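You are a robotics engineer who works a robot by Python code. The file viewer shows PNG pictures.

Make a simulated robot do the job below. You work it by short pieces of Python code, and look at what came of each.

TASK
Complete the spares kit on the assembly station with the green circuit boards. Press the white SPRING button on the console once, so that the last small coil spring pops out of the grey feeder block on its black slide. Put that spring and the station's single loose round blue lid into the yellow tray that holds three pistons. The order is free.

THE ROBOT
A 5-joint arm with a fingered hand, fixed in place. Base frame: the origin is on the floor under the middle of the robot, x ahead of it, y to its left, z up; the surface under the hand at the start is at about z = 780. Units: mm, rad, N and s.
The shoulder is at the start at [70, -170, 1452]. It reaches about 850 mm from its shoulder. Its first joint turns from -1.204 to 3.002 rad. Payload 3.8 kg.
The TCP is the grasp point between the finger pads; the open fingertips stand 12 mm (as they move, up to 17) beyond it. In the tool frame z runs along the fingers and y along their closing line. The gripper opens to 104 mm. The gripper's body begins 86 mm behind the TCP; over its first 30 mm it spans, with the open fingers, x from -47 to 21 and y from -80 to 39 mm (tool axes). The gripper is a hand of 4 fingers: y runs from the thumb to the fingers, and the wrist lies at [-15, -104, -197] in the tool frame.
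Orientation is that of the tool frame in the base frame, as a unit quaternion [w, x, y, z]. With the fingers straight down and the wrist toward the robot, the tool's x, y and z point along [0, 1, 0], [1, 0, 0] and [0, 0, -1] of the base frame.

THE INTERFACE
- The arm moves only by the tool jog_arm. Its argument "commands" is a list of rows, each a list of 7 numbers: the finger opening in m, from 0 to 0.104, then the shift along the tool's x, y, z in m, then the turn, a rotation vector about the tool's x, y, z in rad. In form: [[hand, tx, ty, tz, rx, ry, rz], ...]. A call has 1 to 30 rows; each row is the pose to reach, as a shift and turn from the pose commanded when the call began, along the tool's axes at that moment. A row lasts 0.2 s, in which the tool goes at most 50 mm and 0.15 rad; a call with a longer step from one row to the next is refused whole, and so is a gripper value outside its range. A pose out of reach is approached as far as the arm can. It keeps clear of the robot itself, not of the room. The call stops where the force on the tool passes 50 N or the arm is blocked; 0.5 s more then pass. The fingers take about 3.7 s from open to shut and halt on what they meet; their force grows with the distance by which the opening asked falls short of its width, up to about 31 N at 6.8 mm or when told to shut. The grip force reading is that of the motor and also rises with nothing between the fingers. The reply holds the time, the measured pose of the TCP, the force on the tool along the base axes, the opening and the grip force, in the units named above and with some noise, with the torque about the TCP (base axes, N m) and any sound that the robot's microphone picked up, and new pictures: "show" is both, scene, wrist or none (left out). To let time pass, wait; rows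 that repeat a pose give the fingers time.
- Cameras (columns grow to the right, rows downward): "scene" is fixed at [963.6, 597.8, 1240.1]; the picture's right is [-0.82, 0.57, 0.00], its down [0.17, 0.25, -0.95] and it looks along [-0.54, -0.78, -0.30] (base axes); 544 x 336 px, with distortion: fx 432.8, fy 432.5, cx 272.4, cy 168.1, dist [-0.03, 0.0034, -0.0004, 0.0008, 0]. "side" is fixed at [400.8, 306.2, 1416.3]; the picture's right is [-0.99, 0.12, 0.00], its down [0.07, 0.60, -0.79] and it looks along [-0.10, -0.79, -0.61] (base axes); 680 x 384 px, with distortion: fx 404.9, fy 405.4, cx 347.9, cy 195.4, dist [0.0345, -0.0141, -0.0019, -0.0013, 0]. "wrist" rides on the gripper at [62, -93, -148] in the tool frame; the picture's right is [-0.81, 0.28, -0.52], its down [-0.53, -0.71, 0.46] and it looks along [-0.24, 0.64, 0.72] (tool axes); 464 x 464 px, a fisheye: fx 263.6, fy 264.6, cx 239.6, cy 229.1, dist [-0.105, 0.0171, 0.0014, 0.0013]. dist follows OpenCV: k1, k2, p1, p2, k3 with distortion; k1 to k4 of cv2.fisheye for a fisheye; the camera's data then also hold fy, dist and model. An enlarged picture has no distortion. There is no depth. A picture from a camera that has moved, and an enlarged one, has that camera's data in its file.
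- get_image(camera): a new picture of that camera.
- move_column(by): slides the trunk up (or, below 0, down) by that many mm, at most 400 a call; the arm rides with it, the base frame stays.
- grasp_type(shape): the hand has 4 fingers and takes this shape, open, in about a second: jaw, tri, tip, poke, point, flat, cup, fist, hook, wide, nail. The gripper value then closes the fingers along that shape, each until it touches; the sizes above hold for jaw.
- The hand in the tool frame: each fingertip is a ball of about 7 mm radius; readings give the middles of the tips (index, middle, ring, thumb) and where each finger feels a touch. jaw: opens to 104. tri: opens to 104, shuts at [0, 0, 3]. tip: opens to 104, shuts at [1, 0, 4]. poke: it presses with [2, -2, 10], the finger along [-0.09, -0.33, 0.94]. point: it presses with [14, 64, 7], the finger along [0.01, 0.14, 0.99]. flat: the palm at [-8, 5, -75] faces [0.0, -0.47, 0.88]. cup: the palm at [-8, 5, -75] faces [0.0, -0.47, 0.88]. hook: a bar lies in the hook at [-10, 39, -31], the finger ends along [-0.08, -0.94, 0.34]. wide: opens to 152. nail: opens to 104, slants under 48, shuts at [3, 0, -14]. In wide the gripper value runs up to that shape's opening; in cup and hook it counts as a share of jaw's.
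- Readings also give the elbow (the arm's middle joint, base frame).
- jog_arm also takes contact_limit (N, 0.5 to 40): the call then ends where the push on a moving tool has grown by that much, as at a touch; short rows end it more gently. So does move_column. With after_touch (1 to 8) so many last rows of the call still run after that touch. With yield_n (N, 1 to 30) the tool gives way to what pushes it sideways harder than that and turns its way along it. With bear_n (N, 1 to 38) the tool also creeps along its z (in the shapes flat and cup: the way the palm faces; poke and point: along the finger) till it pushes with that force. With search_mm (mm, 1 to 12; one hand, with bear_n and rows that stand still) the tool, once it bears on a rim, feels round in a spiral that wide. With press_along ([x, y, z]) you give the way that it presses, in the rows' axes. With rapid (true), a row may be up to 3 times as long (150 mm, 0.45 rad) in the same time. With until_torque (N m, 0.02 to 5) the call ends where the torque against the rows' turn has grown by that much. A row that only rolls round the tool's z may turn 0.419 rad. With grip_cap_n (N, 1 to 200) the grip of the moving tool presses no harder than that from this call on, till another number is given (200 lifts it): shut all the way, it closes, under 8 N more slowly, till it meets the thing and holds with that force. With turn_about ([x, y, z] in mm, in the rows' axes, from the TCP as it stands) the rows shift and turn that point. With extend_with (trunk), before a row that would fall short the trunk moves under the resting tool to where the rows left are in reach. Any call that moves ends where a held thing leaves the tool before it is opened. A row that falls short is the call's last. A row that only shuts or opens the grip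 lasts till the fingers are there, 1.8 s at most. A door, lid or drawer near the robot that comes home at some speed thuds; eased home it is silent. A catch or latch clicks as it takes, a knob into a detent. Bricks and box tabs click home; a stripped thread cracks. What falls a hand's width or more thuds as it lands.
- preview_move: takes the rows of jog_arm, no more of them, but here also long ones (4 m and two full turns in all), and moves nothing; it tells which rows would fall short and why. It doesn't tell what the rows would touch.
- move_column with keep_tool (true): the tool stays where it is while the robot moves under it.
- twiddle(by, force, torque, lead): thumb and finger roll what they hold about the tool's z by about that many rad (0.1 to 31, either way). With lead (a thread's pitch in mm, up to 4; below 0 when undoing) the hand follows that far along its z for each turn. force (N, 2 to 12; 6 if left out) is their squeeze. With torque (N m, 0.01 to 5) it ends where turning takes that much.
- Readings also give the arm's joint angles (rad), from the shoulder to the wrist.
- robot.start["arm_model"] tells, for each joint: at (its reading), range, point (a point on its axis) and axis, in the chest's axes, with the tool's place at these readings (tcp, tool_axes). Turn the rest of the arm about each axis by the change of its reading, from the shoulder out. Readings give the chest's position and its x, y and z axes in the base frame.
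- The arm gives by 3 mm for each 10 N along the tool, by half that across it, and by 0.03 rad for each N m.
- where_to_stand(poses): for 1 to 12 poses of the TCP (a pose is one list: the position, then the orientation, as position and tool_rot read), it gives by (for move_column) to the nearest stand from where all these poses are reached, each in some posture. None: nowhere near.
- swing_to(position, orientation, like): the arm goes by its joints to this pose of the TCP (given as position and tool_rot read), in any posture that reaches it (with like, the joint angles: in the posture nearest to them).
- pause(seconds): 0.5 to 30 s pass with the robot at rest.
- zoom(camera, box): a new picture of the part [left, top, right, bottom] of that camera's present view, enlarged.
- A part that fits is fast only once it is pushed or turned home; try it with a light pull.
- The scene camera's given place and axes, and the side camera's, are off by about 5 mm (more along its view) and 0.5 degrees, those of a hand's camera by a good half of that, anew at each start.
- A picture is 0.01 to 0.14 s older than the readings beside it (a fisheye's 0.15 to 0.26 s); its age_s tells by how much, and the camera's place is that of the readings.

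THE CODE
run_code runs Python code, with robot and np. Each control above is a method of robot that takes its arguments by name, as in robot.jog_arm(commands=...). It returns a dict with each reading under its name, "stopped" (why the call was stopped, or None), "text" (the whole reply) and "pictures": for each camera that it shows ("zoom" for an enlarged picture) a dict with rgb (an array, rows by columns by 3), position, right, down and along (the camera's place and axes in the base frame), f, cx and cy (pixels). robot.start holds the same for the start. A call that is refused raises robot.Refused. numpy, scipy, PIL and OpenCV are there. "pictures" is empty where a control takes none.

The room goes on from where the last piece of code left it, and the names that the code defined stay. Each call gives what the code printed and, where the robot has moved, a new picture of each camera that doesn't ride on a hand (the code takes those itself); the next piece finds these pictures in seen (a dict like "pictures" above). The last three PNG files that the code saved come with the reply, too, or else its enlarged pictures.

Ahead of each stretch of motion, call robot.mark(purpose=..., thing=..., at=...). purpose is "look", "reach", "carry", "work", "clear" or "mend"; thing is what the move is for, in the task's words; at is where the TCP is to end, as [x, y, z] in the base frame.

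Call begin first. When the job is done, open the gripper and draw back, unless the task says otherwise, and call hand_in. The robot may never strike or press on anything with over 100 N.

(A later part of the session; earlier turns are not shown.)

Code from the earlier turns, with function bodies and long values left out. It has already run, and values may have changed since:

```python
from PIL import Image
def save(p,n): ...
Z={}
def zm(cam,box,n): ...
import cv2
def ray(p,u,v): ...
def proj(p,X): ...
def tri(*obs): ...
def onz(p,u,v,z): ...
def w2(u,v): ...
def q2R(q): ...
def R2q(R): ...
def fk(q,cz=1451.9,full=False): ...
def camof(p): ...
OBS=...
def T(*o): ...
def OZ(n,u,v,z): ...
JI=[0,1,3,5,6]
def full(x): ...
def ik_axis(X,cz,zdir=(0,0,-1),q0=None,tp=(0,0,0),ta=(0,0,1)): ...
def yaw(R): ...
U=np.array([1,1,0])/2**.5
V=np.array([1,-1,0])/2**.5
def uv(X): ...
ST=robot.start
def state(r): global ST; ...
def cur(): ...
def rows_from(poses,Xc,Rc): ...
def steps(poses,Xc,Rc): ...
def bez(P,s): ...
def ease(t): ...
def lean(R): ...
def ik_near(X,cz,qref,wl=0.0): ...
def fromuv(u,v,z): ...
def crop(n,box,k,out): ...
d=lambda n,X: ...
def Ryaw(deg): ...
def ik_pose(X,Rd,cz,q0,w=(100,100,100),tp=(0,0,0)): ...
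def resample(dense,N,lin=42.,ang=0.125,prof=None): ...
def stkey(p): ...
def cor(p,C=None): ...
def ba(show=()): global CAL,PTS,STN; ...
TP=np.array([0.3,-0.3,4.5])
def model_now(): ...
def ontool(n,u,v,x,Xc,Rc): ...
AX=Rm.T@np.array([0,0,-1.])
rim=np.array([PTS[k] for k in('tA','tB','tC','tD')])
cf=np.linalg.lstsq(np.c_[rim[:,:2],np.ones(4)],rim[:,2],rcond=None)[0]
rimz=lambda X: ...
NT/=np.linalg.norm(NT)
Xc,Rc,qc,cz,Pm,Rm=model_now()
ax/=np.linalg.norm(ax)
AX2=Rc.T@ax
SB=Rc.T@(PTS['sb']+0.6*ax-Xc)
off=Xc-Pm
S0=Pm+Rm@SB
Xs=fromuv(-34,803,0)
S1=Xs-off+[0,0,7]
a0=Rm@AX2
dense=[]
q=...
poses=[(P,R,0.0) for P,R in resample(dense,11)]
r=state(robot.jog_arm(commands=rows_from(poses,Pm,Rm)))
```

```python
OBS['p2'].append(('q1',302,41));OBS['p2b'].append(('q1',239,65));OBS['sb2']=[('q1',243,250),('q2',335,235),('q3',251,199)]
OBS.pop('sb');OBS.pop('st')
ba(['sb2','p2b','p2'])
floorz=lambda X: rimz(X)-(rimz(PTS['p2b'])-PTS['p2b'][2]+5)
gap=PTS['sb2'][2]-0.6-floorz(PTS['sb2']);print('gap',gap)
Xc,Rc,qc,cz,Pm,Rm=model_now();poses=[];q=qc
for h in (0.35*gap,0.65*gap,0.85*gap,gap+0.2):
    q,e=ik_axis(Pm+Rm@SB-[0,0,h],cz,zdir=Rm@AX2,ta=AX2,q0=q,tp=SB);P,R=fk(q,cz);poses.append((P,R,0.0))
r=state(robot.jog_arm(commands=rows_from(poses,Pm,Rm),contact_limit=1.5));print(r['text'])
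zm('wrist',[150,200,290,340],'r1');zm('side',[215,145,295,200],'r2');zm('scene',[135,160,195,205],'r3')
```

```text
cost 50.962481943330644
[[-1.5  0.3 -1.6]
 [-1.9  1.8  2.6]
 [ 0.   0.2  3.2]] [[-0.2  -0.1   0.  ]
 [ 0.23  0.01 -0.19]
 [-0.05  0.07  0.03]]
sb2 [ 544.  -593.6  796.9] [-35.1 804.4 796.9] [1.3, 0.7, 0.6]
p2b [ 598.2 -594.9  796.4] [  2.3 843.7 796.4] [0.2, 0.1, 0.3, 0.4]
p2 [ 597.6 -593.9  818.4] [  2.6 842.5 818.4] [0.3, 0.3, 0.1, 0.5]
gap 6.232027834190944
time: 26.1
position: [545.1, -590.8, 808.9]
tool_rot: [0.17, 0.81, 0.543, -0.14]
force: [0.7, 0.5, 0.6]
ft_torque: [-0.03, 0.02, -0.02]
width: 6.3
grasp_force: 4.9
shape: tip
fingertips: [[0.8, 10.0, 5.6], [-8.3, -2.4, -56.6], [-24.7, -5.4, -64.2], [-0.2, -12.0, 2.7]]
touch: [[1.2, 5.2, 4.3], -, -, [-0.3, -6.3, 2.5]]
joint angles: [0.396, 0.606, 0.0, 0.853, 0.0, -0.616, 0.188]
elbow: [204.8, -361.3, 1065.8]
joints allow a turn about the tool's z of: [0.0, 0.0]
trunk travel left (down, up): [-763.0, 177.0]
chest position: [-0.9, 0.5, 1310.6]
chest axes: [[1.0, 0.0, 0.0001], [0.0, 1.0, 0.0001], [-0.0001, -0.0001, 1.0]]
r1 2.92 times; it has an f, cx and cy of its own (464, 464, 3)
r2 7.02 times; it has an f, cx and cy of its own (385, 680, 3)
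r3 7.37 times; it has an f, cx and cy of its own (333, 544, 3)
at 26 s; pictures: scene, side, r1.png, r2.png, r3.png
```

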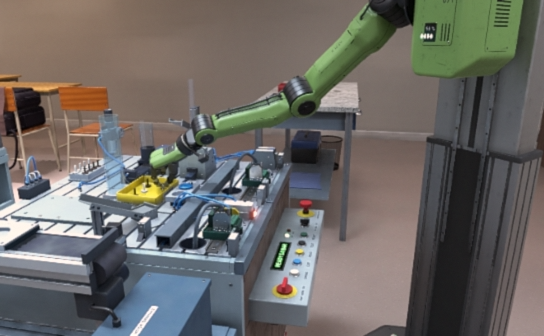

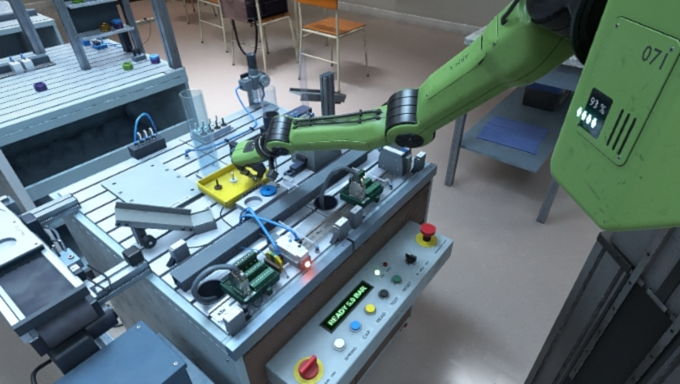

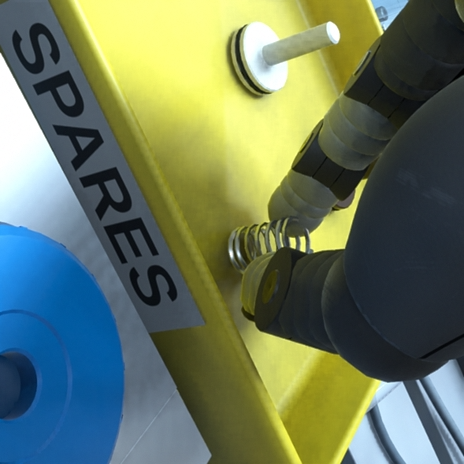

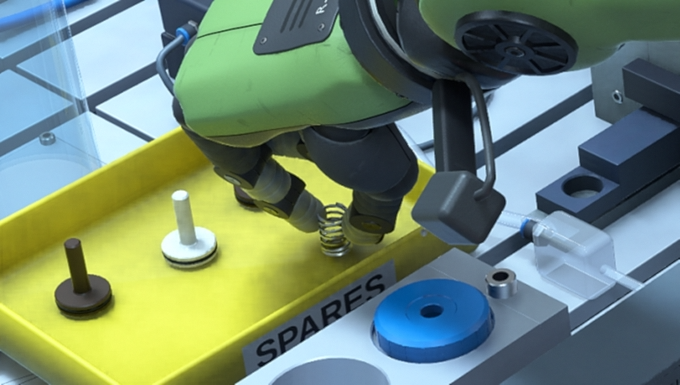

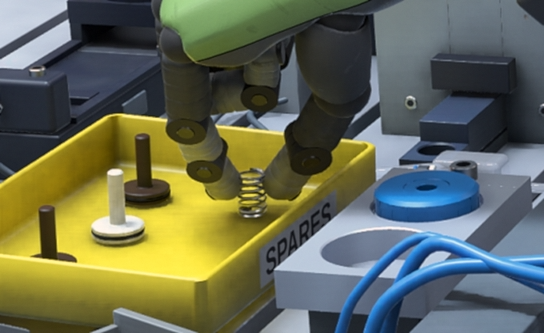

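```python
Xc,Rc,qc,cz,Pm,Rm=model_now();off=Xc-Pm
LID=PTS['lid'].copy();print(LID)
Xl=np.array([LID[0],LID[1],838.])
S0=Pm;S1=Xl-off;dense=[];q=qc
for s in np.linspace(0,1,41):
    X=bez([S0,S0+[0,0,45],S0+fromuv(5,-12,62),S1+[0,0,35],S1],s);w=ease(np.clip((s-.1)/.85,0,1))
    q,e=ik_axis(X,cz,zdir=Rm[:,2]*(1-w)+w*np.array([0,0,-1]),q0=q);dense.append(fk(q,cz))
ps=resample(dense,13);gs=np.interp(range(13),[0,2,9,12],[.021,.021,.049,.049])
poses=[(P,R,g) for (P,R),g in zip(ps,gs)]
for P,R,g in poses: print(uv(P+off),round(yaw(R)),round(lean(R)),round(g,3),uv(P+R@[0,-g*500-7,10]+off),uv(P+R@[0,g*500+7,10]+off))
print(steps(poses,Pm,Rm));print(robot.preview_move(commands=rows_from(poses,Pm,Rm))['text'])
assert steps(poses,Pm,Rm)[1]<0.145
robot.mark(purpose='clear',thing='small coil spring',at=[float(a) for a in Xc])
r=state(robot.jog_arm(commands=[[0.021,0,0,0,0,0,0]]));print(r['text'])
if r['width']>17:
    robot.mark(purpose='reach',thing='round blue lid',at=[float(LID[0]),float(LID[1]),822.])
    r=state(robot.jog_arm(commands=rows_from(poses,Pm,Rm)));print(r['text'])
zm('wrist',[160,210,290,350],'s1');zm('side',[215,150,305,210],'s2');zm('scene',[135,160,205,205],'s3')
```

```text
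[ 502.36125792 -511.74306278  817.64458626]
[-32.3 803.1 814.9] -21 26 0.021 [-42.6 790.  803.7] [-28.6 821.7 808.1]
[-31.5 801.1 831.9] -23 25 0.021 [-41.4 787.8 820.4] [-28.3 819.8 825.2]
[-29.6 795.2 845.8] -27 23 0.021 [-37.9 781.2 833.9] [-27.3 814.1 839.3]
[-27.2 787.6 853.8] -33 20 0.025 [-33.9 770.9 841.3] [-25.7 808.5 847.6]
[-24.7 779.4 858.6] -38 17 0.029 [-29.4 760.2 845.6] [-24.5 802.3 852.4]
[-22.1 770.9 861.5] -44 14 0.033 [-24.3 749.1 848.2] [-23.6 795.6 855.2]
[-19.5 762.  862.9] -50 11 0.037 [-18.8 737.9 849.8] [-23.1 788.3 856.4]
[-16.8 752.7 863.1] -56 8 0.041 [-12.8 726.6 850.3] [-22.9 780.4 856. ]
[-13.9 742.8 861.8] -61 5 0.045 [ -6.3 715.1 849.8] [-22.9 771.6 854. ]
[-11.  732.4 858.5] -67 2 0.049 [4.000e-01 7.035e+02 8.473e+02] [-23.  761.9 849.7]
[ -8.4 723.4 852.5] -70 1 0.049 [  5.  695.  842.2] [-22.  751.9 842.8]
[ -6.7 717.5 841.9] -70 0 0.049 [  6.7 689.  831.9] [-20.2 746.  831.9]
[ -6.6 717.1 838. ] -70 0 0.049 [  6.5 688.5 828. ] [-19.8 745.7 828. ]
(np.float64(17.111668332306017), 0.10928483645602058)
every row is in reach
fingertips at the last pose, as now bent (base frame): [[506.0, -520.0, 834.0], [493.0, -512.0, 896.0], [476.0, -515.0, 903.0], [497.0, -500.0, 836.0]]
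time: 27.6
position: [543.3, -590.3, 809.5]
tool_rot: [0.17, 0.81, 0.543, -0.14]
force: [0.3, 0.4, 0.0]
mean force: [-0.1, -0.12, 0.4]
ft_torque: [0.01, -0.05, -0.03]
width: 22.5
grasp_force: 0.0
shape: tip
fingertips: [[-0.2, 17.9, 3.9], [-8.7, -4.0, -47.8], [-24.8, -7.3, -56.2], [0.3, -19.4, 2.7]]
joint angles: [0.396, 0.606, 0.0, 0.852, 0.0, -0.616, 0.188]
elbow: [204.8, -361.3, 1065.8]
joints allow a turn about the tool's z of: [0.0, 0.0]
trunk travel left (down, up): [-763.0, 177.0]
chest position: [-0.8, 0.4, 1310.6]
chest axes: [[1.0, 0.0, 0.0], [0.0, 1.0, 0.0002], [0.0, -0.0002, 1.0]]
time: 30.6
position: [501.1, -511.9, 837.2]
tool_rot: [-0.001, 0.984, 0.176, -0.001]
force: [0.0, 0.6, 0.1]
ft_torque: [-0.01, 0.0, 0.01]
width: 48.0
grasp_force: 0.0
shape: tip
fingertips: [[-0.1, 31.1, 4.4], [-8.5, -3.8, -46.4], [-25.2, -7.3, -55.2], [0.0, -31.3, 3.3]]
joint angles: [0.265, 0.599, 0.0, 1.306, 0.0, -1.314, 1.131]
elbow: [168.8, -360.7, 1046.9]
joints allow a turn about the tool's z of: [0.0, 0.0]
trunk travel left (down, up): [-763.0, 177.0]
chest position: [-0.7, 0.4, 1310.6]
chest axes: [[1.0, 0.0, -0.0001], [0.0, 1.0, 0.0003], [0.0001, -0.0003, 1.0]]
s1 2.91 times; it has an f, cx and cy of its own (464, 464, 3)
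s2 6.43 times; it has an f, cx and cy of its own (385, 680, 3)
s3 7.37 times; it has an f, cx and cy of its own (333, 544, 3)
at 31 s; pictures: scene, side, s1.png, s2.png, s3.png
```

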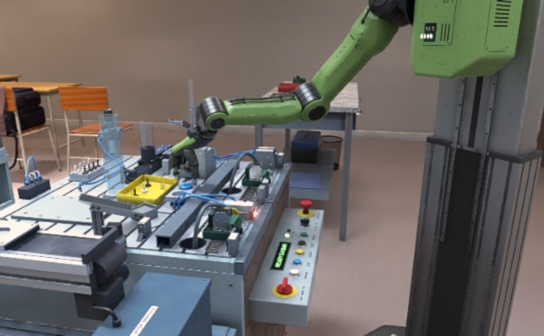

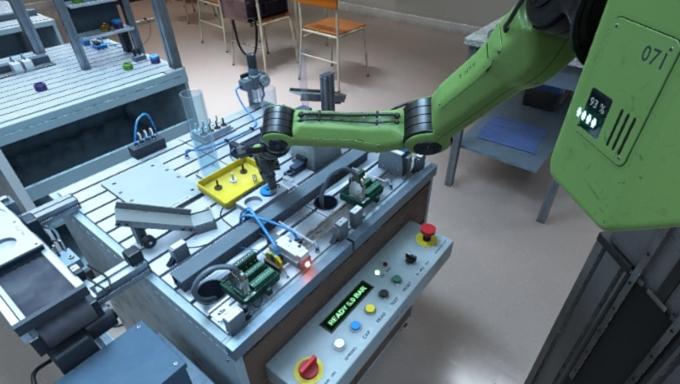

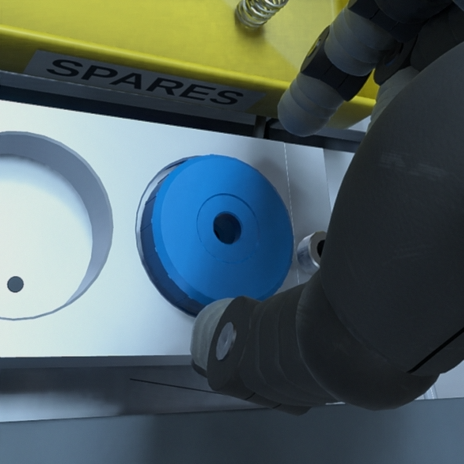

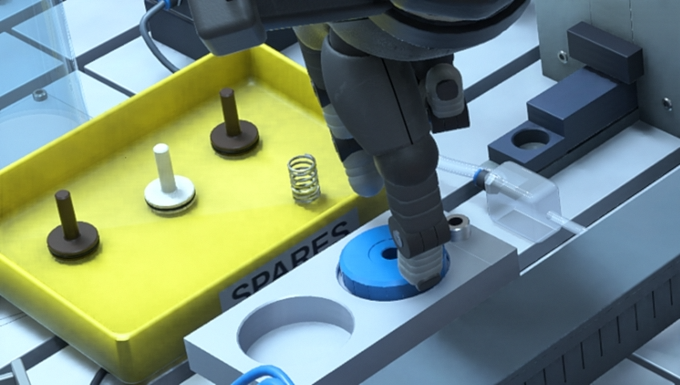

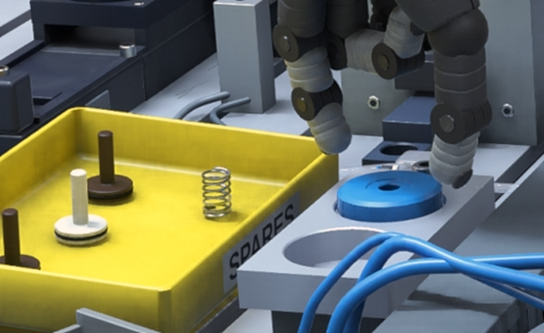

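```python
OBS.pop('sb2');OBS['lid'].append(('s1',227,227.5))
OBS['idx5']=[('s1',301,112),('s2',366,183),('s3',334,138)];OBS['thb5']=[('s2',421,272),('s3',449,170)]
OBS['spr']=[('s2',305,195),('s3',217,212),('s1',248,15)];OBS['sprt']=[('s2',302,162),('s3',216,172)]
ba(['lid','idx5','thb5','blk_corner','spr','sprt'])
Xc,Rc,qc,cz,Pm,Rm=model_now();tp=Xc+np.array(ST['fingertips'])@Rc.T
print([uv(t) for t in tp[[0,3]]])
for k in('lid','idx5','thb5'): print(k,(Rc.T@(PTS[k]-Xc)).round(1))
print('lid from wrist only',(Rc.T@(OZ('s1',227,227.5,PTS['lid'][2])-Xc)).round(1))
print('recess hole',[uv(OZ('s1',15,284,z)) for z in (798,801,804)],[uv(OZ('d1',110,177,z)) for z in (798,801,804)])
print('empty recess: rim',uv(OZ('s1',113,215,811.3)),'floor',[uv(OZ('s1',93,235,z)) for z in (798,801,804)])
zm('wrist',[195,245,255,310],'t1');zm('scene',[175,175,200,192],'t2')
```

```text
cost 53.289174830680416
[[-1.3 -1.1 -1.7]
 [-1.1  1.6  3.1]
 [-0.3 -0.   3.3]] [[-0.29 -0.12 -0.02]
 [ 0.22 -0.02 -0.2 ]
 [-0.03  0.06 -0.02]]
lid [ 502.4 -511.   817.7] [ -6.  716.6 817.7] [0.2, 0.2, 0.2, 0.4, 0.4]
idx5 [ 511.4 -542.2  830.7] [-21.8 745.  830.7] [0.9, 1.1, 0.3]
thb5 [ 489.4 -481.7  830.2] [  5.5 686.7 830.2] [0.5, 0.5]
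blk_corner [ 455.3 -517.4  811.2] [-43.9 687.8 811.2] [0.2, 0.1, 0.2, 0.3]
spr [ 543.8 -590.2  791.8] [-32.8 801.9 791.8] [0.5, 0.2, 0.4]
sprt [ 542.7 -591.1  808.4] [-34.2 801.7 808.4] [0.0, 0.0]
[array([-20.7, 744.5, 832.7]), array([  5.4, 687.9, 834. ])]
lid [ 1.6 -0.3 19.5]
idx5 [-0.8 32.   6.5]
thb5 [ -0.5 -32.4   7.1]
lid from wrist only [ 1.9 -0.7 19.5]
recess hole [array([ 40.4, 705.1, 798. ]), array([ 41.2, 704.3, 801. ]), array([ 41.9, 703.6, 804. ])] [array([ 40.6, 705.7, 798. ]), array([ 39.2, 703.7, 801. ]), array([ 37.8, 701.7, 804. ])]
empty recess: rim [ 21.9 719.1 811.3] floor [array([ 22.2, 718.1, 798. ]), array([ 23.2, 717.1, 801. ]), array([ 24.3, 716.2, 804. ])]
t1 6.57 times; it has an f, cx and cy of its own (464, 464, 3)
t2 15.51 times; it has an f, cx and cy of its own (333, 544, 3)
at 31 s; pictures: t1.png, t2.png
```

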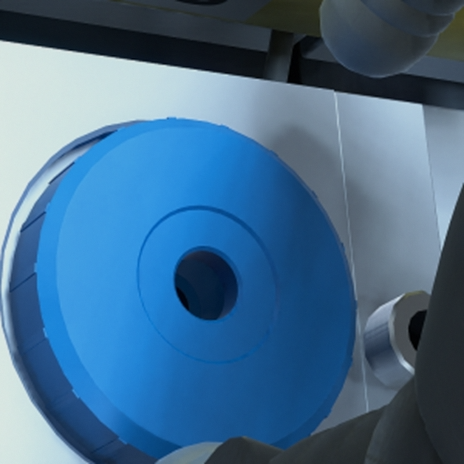

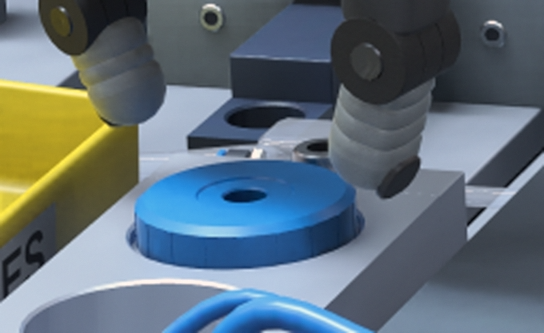

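```python
poses=[];q=qc;dl=Rm@np.array([2.1,-0.2,0])
for h,s in ((3.5,.6),(7.5,1),(10.5,1),(12,1),(13.2,1)):
    q,e=ik_axis(Pm+dl*s-[0,0,h],cz,zdir=Rm[:,2],q0=q);P,R=fk(q,cz);poses.append((P,R,0.049))
robot.mark(purpose='reach',thing='round blue lid',at=[float(a) for a in Xc+dl-[0,0,13.2]])
r=state(robot.jog_arm(commands=rows_from(poses,Pm,Rm),contact_limit=2));print(r['text'])
zm('wrist',[180,225,280,340],'u1');zm('side',[243,168,298,208],'u2');zm('scene',[172,172,203,194],'u3')
```

```text
time: 31.9
position: [502.5, -511.0, 825.6]
tool_rot: [-0.001, 0.981, 0.196, -0.001]
force: [0.1, -0.2, -0.4]
ft_torque: [0.0, 0.01, 0.0]
width: 48.0
grasp_force: 0.0
shape: tip
fingertips: [[-0.1, 31.1, 4.4], [-8.5, -3.8, -46.4], [-25.2, -7.3, -55.2], [0.0, -31.3, 3.3]]
joint angles: [0.265, 0.586, 0.0, 1.267, 0.0, -1.255, 1.098]
elbow: [171.5, -358.5, 1050.0]
joints allow a turn about the tool's z of: [0.0, 0.0]
trunk travel left (down, up): [-763.0, 177.0]
chest position: [-0.7, 0.4, 1310.6]
chest axes: [[1.0, 0.0, -0.0001], [0.0, 1.0, 0.0002], [0.0001, -0.0002, 1.0]]
u1 3.64 times; it has an f, cx and cy of its own (464, 464, 3)
u2 9.65 times; it has an f, cx and cy of its own (385, 680, 3)
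u3 15.04 times; it has an f, cx and cy of its own (333, 544, 3)
at 32 s; pictures: scene, side, u1.png, u2.png, u3.png
```

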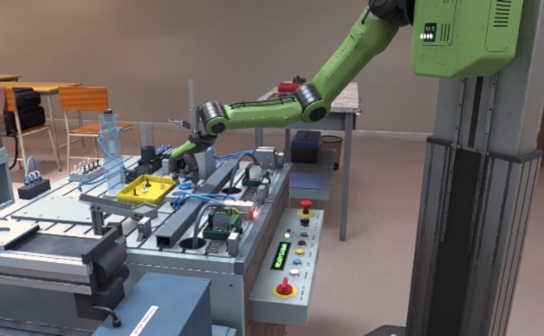

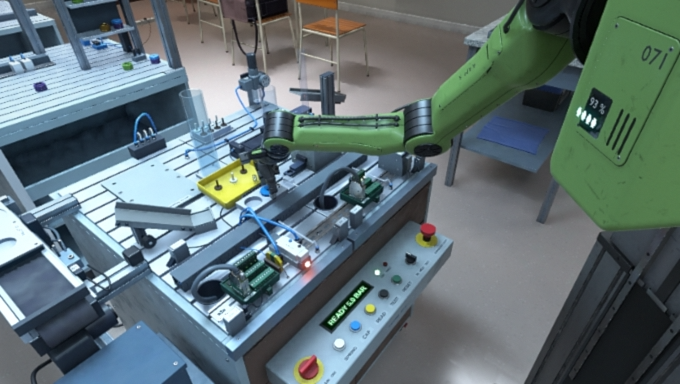

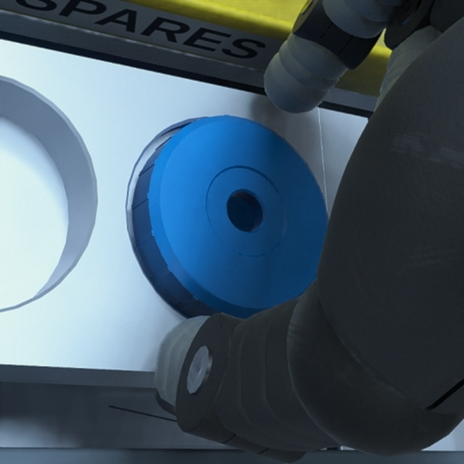

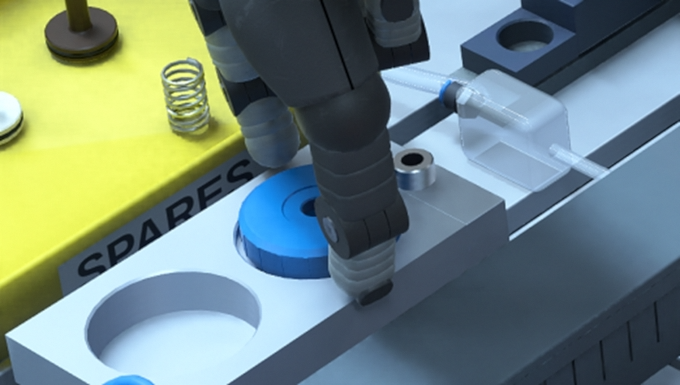

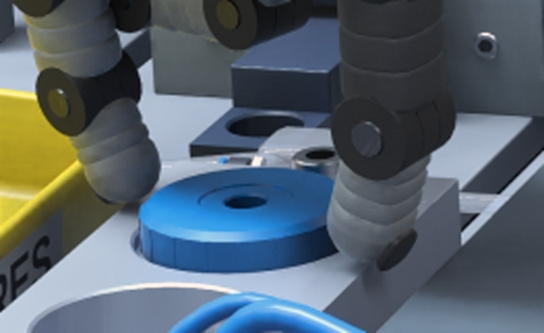

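```python
print(uv(T(('u1',296,81),('u2',273,144),('u3',126,171))[0]),uv(T(('u2',360,277),('u3',362,229))[0]),uv(OZ('u1',245,210,817.7)))
robot.mark(purpose='reach',thing='round blue lid',at=[502.5,-511,823.])
r=state(robot.jog_arm(commands=[[0.049,0,0,z/1000,0,0,0] for z in(1.2,2.1,2.7,3.2)],contact_limit=1.5));print(r['text'])
zm('scene',[172,172,203,194],'u4')
if r['force'][2]>0.8 or r['stopped']:
    r=state(robot.jog_arm(commands=[[0,0,0,0,0,0,0]],grip_cap_n=6));print(r['text'])
zm('wrist',[180,225,280,340],'v1');zm('scene',[172,172,203,194],'v3')
```

```text
[-18.7 746.4 817.6] [  7.4 687.6 818.1] [ -5.2 716.4 817.7]
time: 32.9
position: [503.3, -511.4, 823.6]
tool_rot: [-0.001, 0.981, 0.196, -0.001]
force: [0.2, -0.5, 0.5]
ft_torque: [-0.05, 0.02, -0.03]
width: 48.4
grasp_force: 0.1
shape: tip
fingertips: [[0.4, 32.2, 3.6], [-8.5, -3.8, -46.4], [-25.2, -7.3, -55.2], [0.0, -31.3, 3.3]]
touch: [[-4.7, 33.2, 11.1], -, -, -]
joint angles: [0.265, 0.586, 0.0, 1.264, 0.0, -1.251, 1.098]
elbow: [171.5, -358.5, 1050.0]
joints allow a turn about the tool's z of: [0.0, 0.0]
trunk travel left (down, up): [-763.0, 177.0]
chest position: [-0.8, 0.4, 1310.6]
chest axes: [[1.0, 0.0, 0.0], [0.0, 1.0, 0.0002], [0.0, -0.0002, 1.0]]
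stopped in row 3: the force on the tool changed by as much as was asked; the commanded pose now lies on the row's line, as far along as the tool got
u4 15.04 times; it has an f, cx and cy of its own (333, 544, 3)
time: 34.0
position: [502.6, -511.2, 825.0]
tool_rot: [-0.001, 0.981, 0.196, 0.0]
force: [-0.5, -0.7, 3.1]
mean force: [0.33, -0.12, 1.41]
ft_torque: [0.0, -0.02, 0.0]
width: 35.7
grasp_force: 6.0
shape: tip
fingertips: [[-0.3, 25.5, 4.5], [-8.6, -4.1, -52.2], [-24.4, -7.1, -60.0], [-0.1, -23.9, 3.1]]
touch: [[1.0, 21.3, 5.9], -, -, [-0.3, -18.7, 5.4]]
joint angles: [0.265, 0.588, 0.0, 1.265, 0.0, -1.251, 1.1]
elbow: [171.5, -358.5, 1050.0]
joints allow a turn about the tool's z of: [0.0, 0.0]
trunk travel left (down, up): [-763.0, 177.0]
chest position: [-1.1, 0.7, 1310.6]
chest axes: [[1.0, 0.0, 0.0002], [0.0, 1.0, 0.0], [-0.0002, 0.0, 1.0]]
v1 3.64 times; it has an f, cx and cy of its own (464, 464, 3)
v3 15.04 times; it has an f, cx and cy of its own (333, 544, 3)
at 34 s; pictures: scene, side, u4.png, v1.png, v3.png
```

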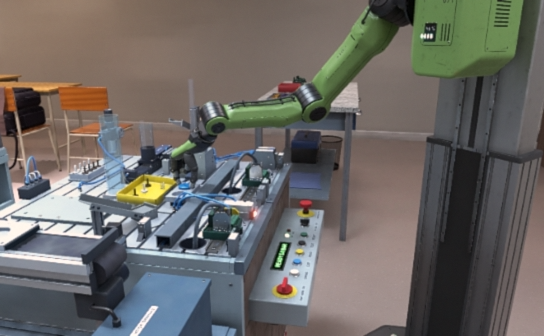

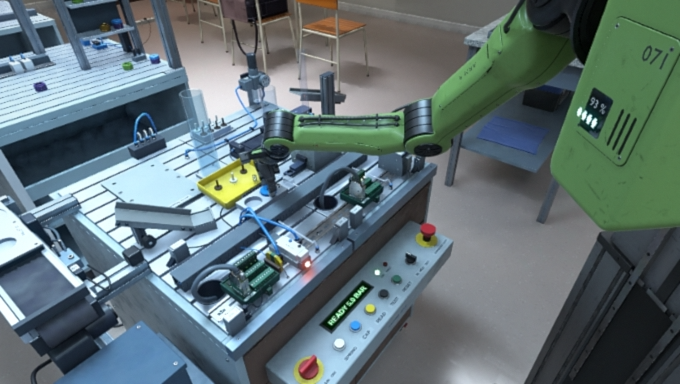

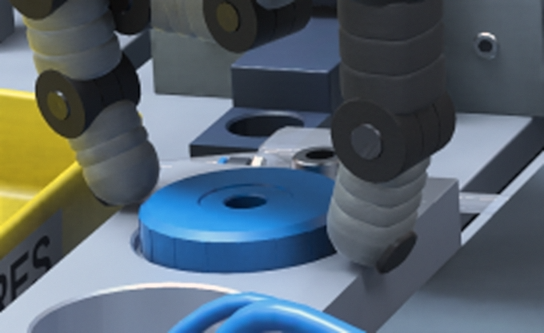

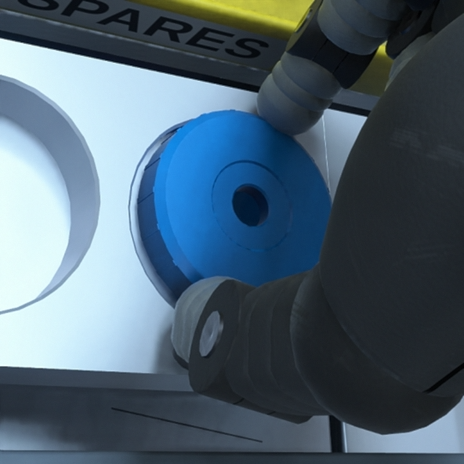

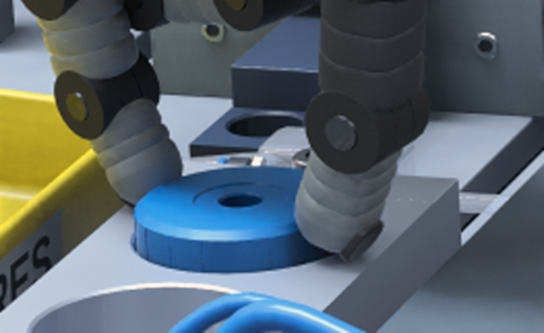

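```python
Xc,Rc,qc,cz,Pm,Rm=model_now()
robot.mark(purpose='carry',thing='round blue lid',at=[float(a) for a in fromuv(25,806,812)])
poses=[];q=qc
for h in (2,5,10,16,22,26):
    q,e=ik_axis(Pm+[0,0,h],cz,zdir=Rm[:,2],q0=q);P,R=fk(q,cz);poses.append((P,R,0.0))
r=state(robot.jog_arm(commands=rows_from(poses,Pm,Rm)));print(r['text'])
zm('wrist',[180,225,280,340],'x1');zm('side',[238,162,303,208],'x2');zm('scene',[168,166,208,194],'x3')
```

```text
time: 35.6
position: [502.9, -510.2, 850.3]
tool_rot: [0.001, 0.986, 0.166, 0.0]
force: [-0.3, -0.4, 0.7]
ft_torque: [0.0, 0.02, 0.0]
width: 27.7
grasp_force: 5.7
shape: tip
fingertips: [[0.0, 18.7, 2.7], [-8.9, -1.9, -57.6], [-24.9, -4.4, -66.3], [0.6, -18.4, 2.0]]
touch: [[-3.2, 19.2, 10.7], -, -, [-3.4, -20.7, 10.8]]
joint angles: [0.278, 0.606, 0.0, 1.335, 0.0, -1.365, 1.14]
elbow: [173.9, -361.1, 1049.8]
joints allow a turn about the tool's z of: [0.0, 0.0]
trunk travel left (down, up): [-763.0, 177.0]
chest position: [-0.8, 0.4, 1310.6]
chest axes: [[1.0, 0.0, 0.0], [0.0, 1.0, 0.0002], [0.0, -0.0002, 1.0]]
x1 3.64 times; it has an f, cx and cy of its own (464, 464, 3)
x2 8.38 times; it has an f, cx and cy of its own (385, 680, 3)
x3 11.86 times; it has an f, cx and cy of its own (333, 544, 3)
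at 36 s; pictures: scene, side, x1.png, x2.png, x3.png
```

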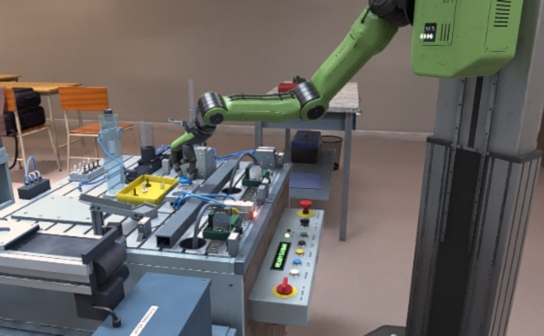

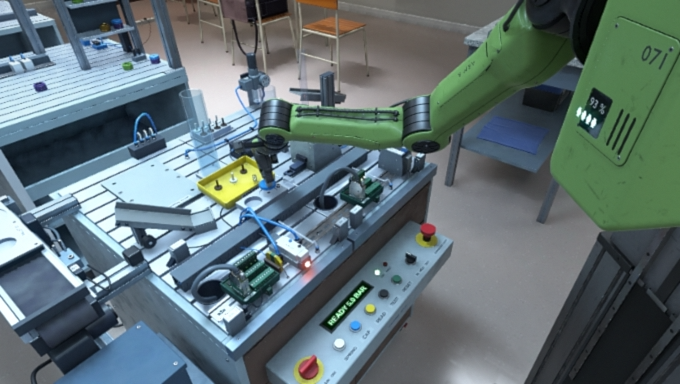

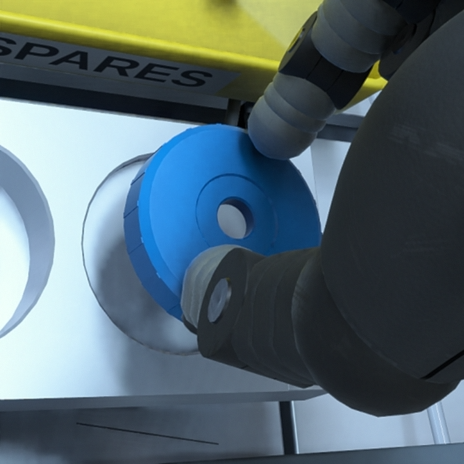

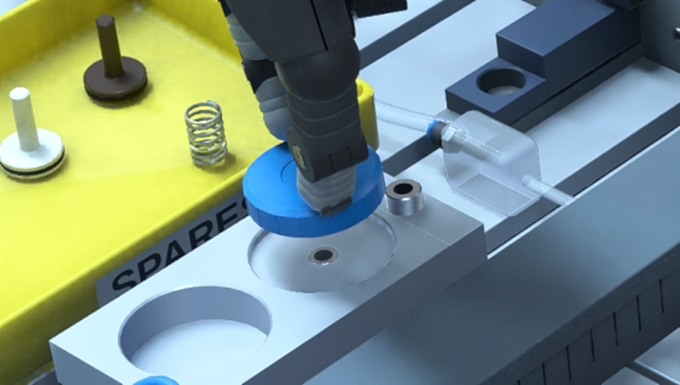

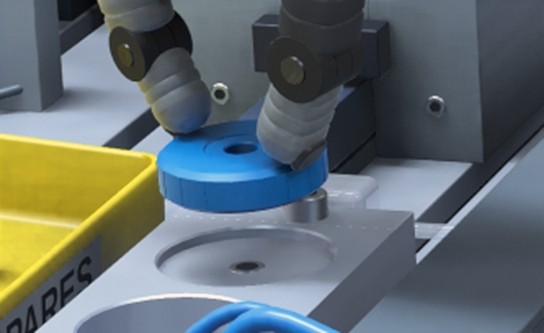

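```python
r=state(robot.pause(seconds=0.5));print(r['text'])
zm('wrist',[180,225,280,340],'y1');zm('scene',[178,170,198,186],'y3');zm('wrist',[205,275,240,315],'y2')
def bluemask(p):
    a=p['rgb'].astype(int);return (a[...,2]>a[...,0]*2.2+25)&(a[...,2]>90)
for n in('x1','y1'):
    m=bluemask(Z[n]);yy,xx=np.nonzero(m);print(n,m.sum(),xx.mean().round(2),yy.mean().round(2))
```

```text
time: 36.1
position: [502.8, -510.4, 850.1]
tool_rot: [0.0, 0.986, 0.166, 0.0]
force: [0.2, 0.4, -0.9]
mean force: [0.27, 0.11, -0.23]
ft_torque: [0.03, -0.01, 0.02]
width: 27.7
grasp_force: 6.0
shape: tip
fingertips: [[0.0, 18.7, 2.7], [-8.9, -1.9, -57.6], [-24.9, -4.4, -66.3], [0.6, -18.4, 2.0]]
touch: [[-3.0, 19.7, 9.6], -, -, [-4.3, -20.0, 11.0]]
joint angles: [0.279, 0.606, 0.0, 1.333, 0.0, -1.365, 1.14]
elbow: [173.9, -361.1, 1049.8]
trunk travel left (down, up): [-763.0, 177.0]
chest position: [-0.8, 0.4, 1310.6]
chest axes: [[1.0, 0.0, 0.0], [0.0, 1.0, 0.0002], [0.0, -0.0002, 1.0]]
y1 3.64 times; it has an f, cx and cy of its own (464, 464, 3)
y3 15.51 times; it has an f, cx and cy of its own (333, 544, 3)
y2 6.57 times; it has an f, cx and cy of its own (464, 464, 3)
x1 18237 204.46 209.84
y1 17767 202.33 210.04
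at 36 s; pictures: scene, side, y1.png, y3.png, y2.png
```

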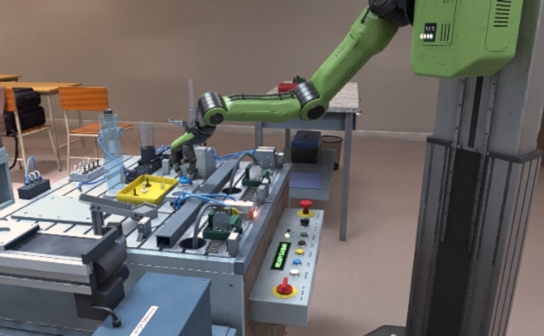

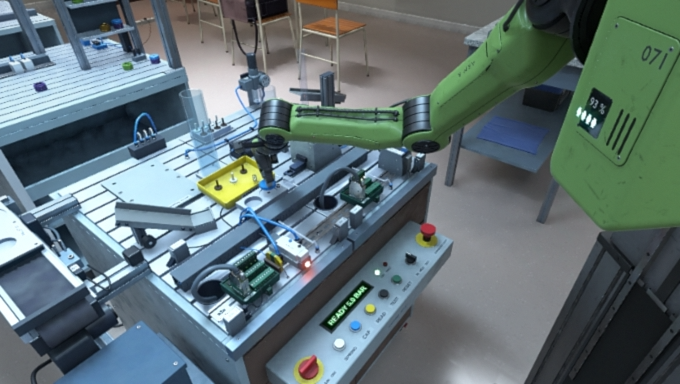

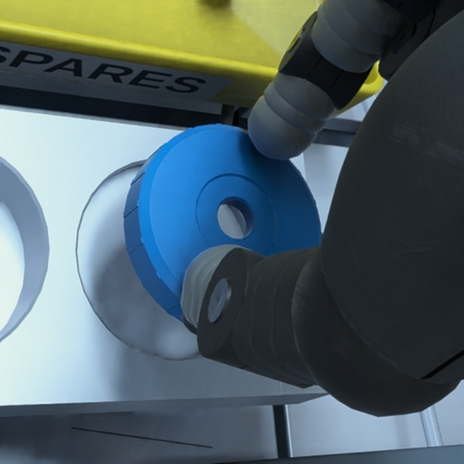

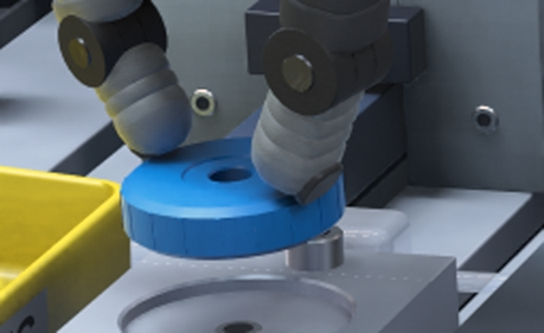

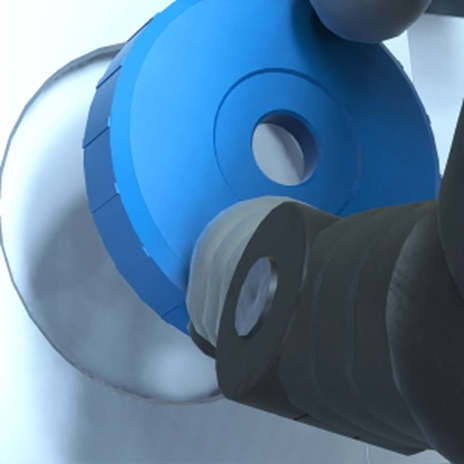

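```python
g=lambda n:cv2.cvtColor(Z[n]['rgb'],cv2.COLOR_RGB2GRAY).astype('float32')
m=(cv2.erode((bluemask(Z['x1'])&bluemask(Z['y1'])).astype('uint8'),np.ones((7,7),'uint8')))
print(cv2.findTransformECC(g('x1'),g('y1'),np.eye(2,3,dtype='float32'),cv2.MOTION_TRANSLATION,(3,100,1e-6),m,3))
Xc,Rc,qc,cz,Pm,Rm=model_now();off=Xc-Pm
LT,e=T(('y1',235,218),('y3',231,175));print(LT,e,uv(LT),Rc.T@(LT-Xc))
def circ(C,n,rad,k=72):
    n=n/np.linalg.norm(n);a=np.cross(n,[1,0,0]);a/=np.linalg.norm(a);b=np.cross(n,a);t=np.linspace(0,2*np.pi,k)
    return C+rad*(np.outer(np.cos(t),a)+np.outer(np.sin(t),b))
ims=[]
for n in('y1','y3','x2'):
    im=Z[n]['rgb'].copy()
    for C,rad in((LT,18.8),(LT-[0,0,1.5],20.3),(LT-[0,0,9],20.3)):
        for p in proj(cor(Z[n]),circ(C,np.array([0,0,1.]),rad)): cv2.circle(im,tuple(int(round(a)) for a in p),1,(255,0,0),-1)
    Image.fromarray(im).save('ov_'+n+'.png')
LB=Rc.T@(LT-[0,0,9]-Xc);AL=Rm.T@np.array([0,0,-1.])
Xs=fromuv(22,804,0);Xs[2]=floorz(Xs);print('floor',Xs)
S0=Pm+Rm@LB;S1=Xs-off+[0,0,6];dense=[];q=qc
for s in np.linspace(0,1,41):
    X=bez([S0,fromuv(2,742,816)-off,fromuv(18,792,822)-off,fromuv(23,808,828)-off,S1+[0,0,22],S1],s)
    q,e=ik_axis(X,cz,zdir=np.array([0,0,-1])*(1-s)-s*NT,ta=AL,q0=q,tp=LB);dense.append(fk(q,cz))
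print(q,e)
poses=[(P,R,0.0) for P,R in resample(dense,13)]
for P,R,_ in poses: print(uv(P+R@LB+off),round(yaw(R)))
print(steps(poses,Pm,Rm));print(robot.preview_move(commands=rows_from(poses,Pm,Rm))['text'])
```

```text
(0.999682798805683, array([[ 1.0000000e+00,  0.0000000e+00,  4.2538904e-03],
       [ 0.0000000e+00,  1.0000000e+00, -9.9318754e-04]], dtype=float32))
[ 501.7 -511.5  837.9] [0.3, 0.3] [ -6.9 716.4 837.9] [-1.39953829  0.67918524 12.2       ]
floor [ 584.07020126 -552.95750289  788.66830765]
[ 0.59059342  0.54388708  0.          0.70119615  0.         -0.7889424
  0.68102213] 2.401033380037704e-05
[ -6.4 718.  828.2] -71
[ -4.7 723.  826.3] -69
[ -1.6 732.2 824. ] -67
[  2.2 743.6 822.4] -65
[  6.2 755.6 821.7] -63
[ 10.1 767.8 821.6] -61
[ 14.  779.8 821.7] -59
[ 17.7 791.3 821.3] -57
[ 20.8 800.5 818.3] -55
[ 22.  804.  809.8] -53
[ 22.  804.1 801.6] -51
[ 22.  804.  796.4] -51
[ 22.  804.  794.7] -50
(np.float64(12.673264094146274), 0.041173629010884685)
every row is in reach
fingertips at the last pose, as now bent (base frame): [[597.0, -565.0, 814.0], [575.0, -551.0, 874.0], [561.0, -559.0, 882.0], [573.0, -535.0, 813.0]]
at 36 s; pictures: scene, side, ov_y1.png, ov_y3.png, ov_x2.png
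```

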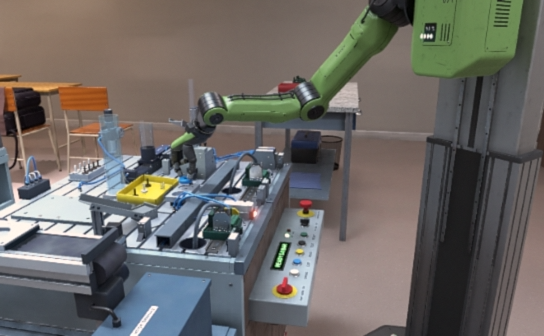

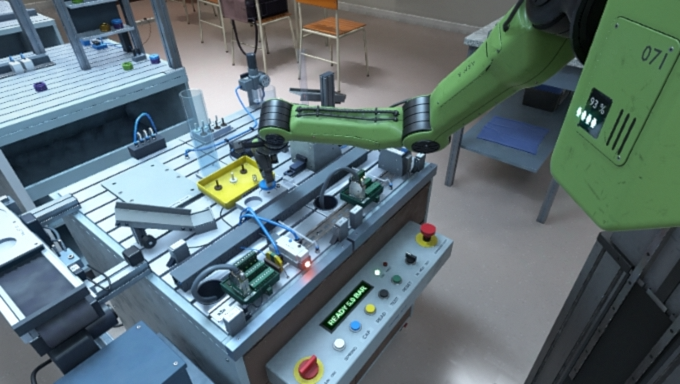

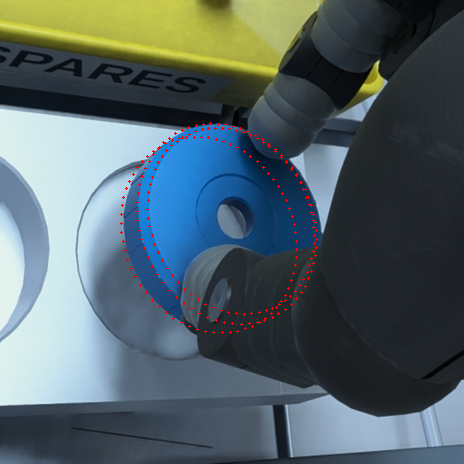

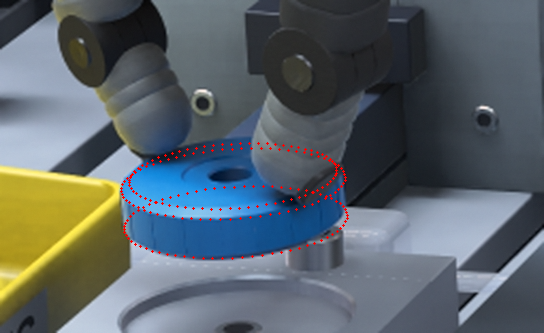

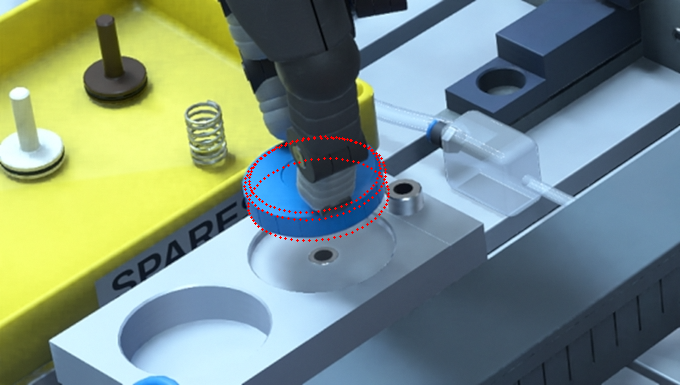

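```python
robot.mark(purpose='carry',thing='round blue lid',at=[float(a) for a in poses[-1][0]+off-[0,0,6]])
r=state(robot.jog_arm(commands=rows_from(poses,Pm,Rm)));print(r['text'])
zm('wrist',[160,205,290,350],'aa1');zm('side',[200,150,285,210],'aa2');zm('scene',[120,165,186,210],'aa3')
```

```text
time: 39.2
position: [584.3, -551.4, 815.5]
tool_rot: [0.034, 0.941, 0.337, 0.003]
force: [0.8, 0.3, -0.7]
ft_torque: [0.01, 0.01, 0.01]
width: 27.7
grasp_force: 5.5
shape: tip
fingertips: [[0.0, 18.7, 2.7], [-8.9, -1.9, -57.6], [-24.9, -4.4, -66.3], [0.6, -18.4, 2.0]]
touch: [[-3.0, 18.4, 9.9], -, -, [-4.3, -20.7, 11.0]]
joint angles: [0.588, 0.543, 0.0, 0.702, 0.0, -0.787, 0.688]
elbow: [254.3, -344.5, 1083.2]
joints allow a turn about the tool's z of: [0.0, 0.0]
trunk travel left (down, up): [-763.0, 177.0]
chest position: [-0.8, 0.3, 1310.6]
chest axes: [[1.0, 0.0, 0.0], [0.0, 1.0, 0.0003], [0.0, -0.0003, 1.0]]
aa1 2.82 times; it has an f, cx and cy of its own (464, 464, 3)
aa2 6.43 times; it has an f, cx and cy of its own (385, 680, 3)
aa3 7.34 times; it has an f, cx and cy of its own (333, 544, 3)
at 39 s; pictures: scene, side, aa1.png, aa2.png, aa3.png
```

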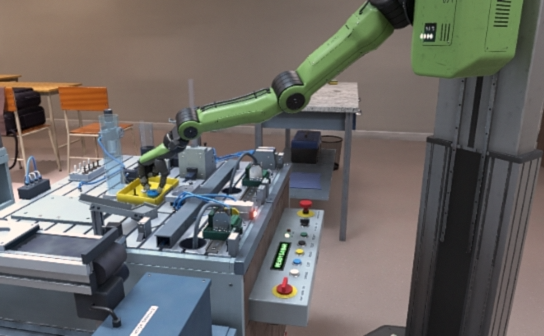

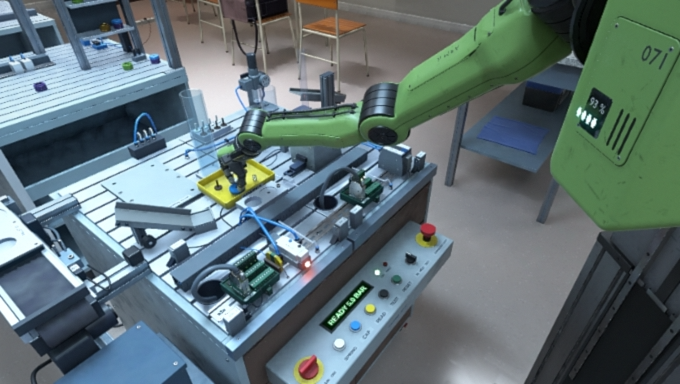

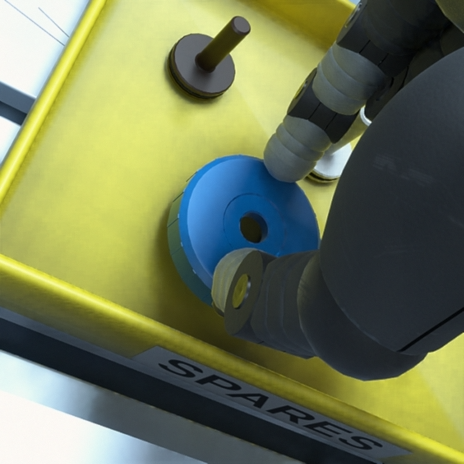

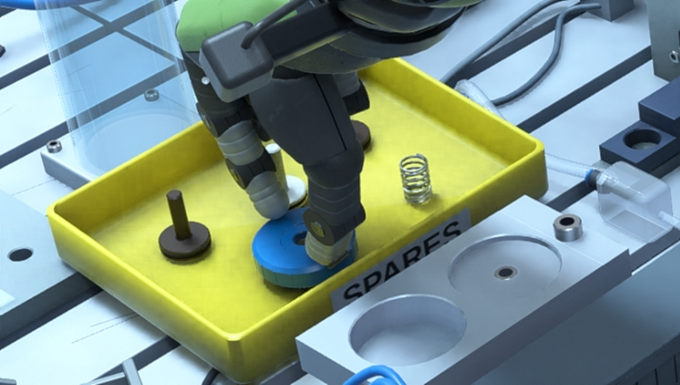

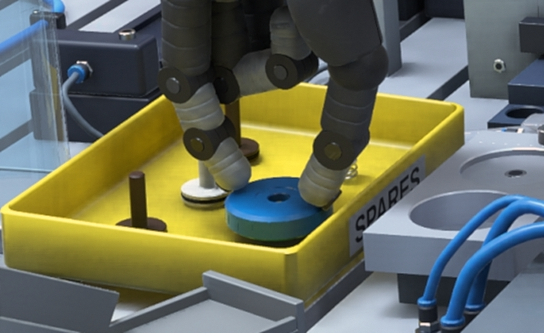

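```python
LT2,e=T(('aa1',253,227),('aa2',304,238),('aa3',278,198));gap=LT2[2]-8.5-floorz(LT2);print(uv(LT2),e,gap)
Xc,Rc,qc,cz,Pm,Rm=model_now();poses=[];q=qc
for h in (0.35*gap,0.65*gap,0.85*gap,gap):
    q,e=ik_axis(Pm-[0,0,h],cz,zdir=Rm[:,2],q0=q);P,R=fk(q,cz);poses.append((P,R,0.0))
r=state(robot.jog_arm(commands=rows_from(poses,Pm,Rm),contact_limit=1.5));print(r['text'])
zm('wrist',[160,205,290,350],'ab1');zm('side',[200,150,285,210],'ab2');zm('scene',[120,165,186,210],'ab3')
```

```text
[ 23.7 802.6 802.5] [0.6, 0.6, 0.1] 5.467030426021779
time: 40.9
position: [585.2, -550.8, 811.6]
tool_rot: [0.033, 0.94, 0.341, 0.002]
force: [-0.4, 0.0, 0.7]
ft_torque: [0.0, -0.04, 0.0]
width: 27.6
grasp_force: 6.1
shape: tip
fingertips: [[0.0, 18.7, 2.7], [-8.9, -1.9, -57.6], [-24.9, -4.4, -66.3], [0.6, -18.4, 2.0]]
touch: [[-2.9, 19.6, 9.8], -, -, [-3.7, -19.9, 11.0]]
joint angles: [0.599, 0.539, 0.0, 0.668, 0.0, -0.759, 0.675]
elbow: [259.6, -345.2, 1084.7]
joints allow a turn about the tool's z of: [0.0, 0.0]
trunk travel left (down, up): [-763.0, 177.0]
chest position: [-0.8, 0.5, 1310.6]
chest axes: [[1.0, 0.0, 0.0], [0.0, 1.0, 0.0001], [0.0, -0.0001, 1.0]]
stopped in row 4: the force on the tool changed by as much as was asked; the commanded pose now lies on the row's line, as far along as the tool got
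ab1 2.82 times; it has an f, cx and cy of its own (464, 464, 3)
ab2 6.43 times; it has an f, cx and cy of its own (385, 680, 3)
ab3 7.34 times; it has an f, cx and cy of its own (333, 544, 3)
at 41 s; pictures: scene, side, ab1.png, ab2.png, ab3.png
```

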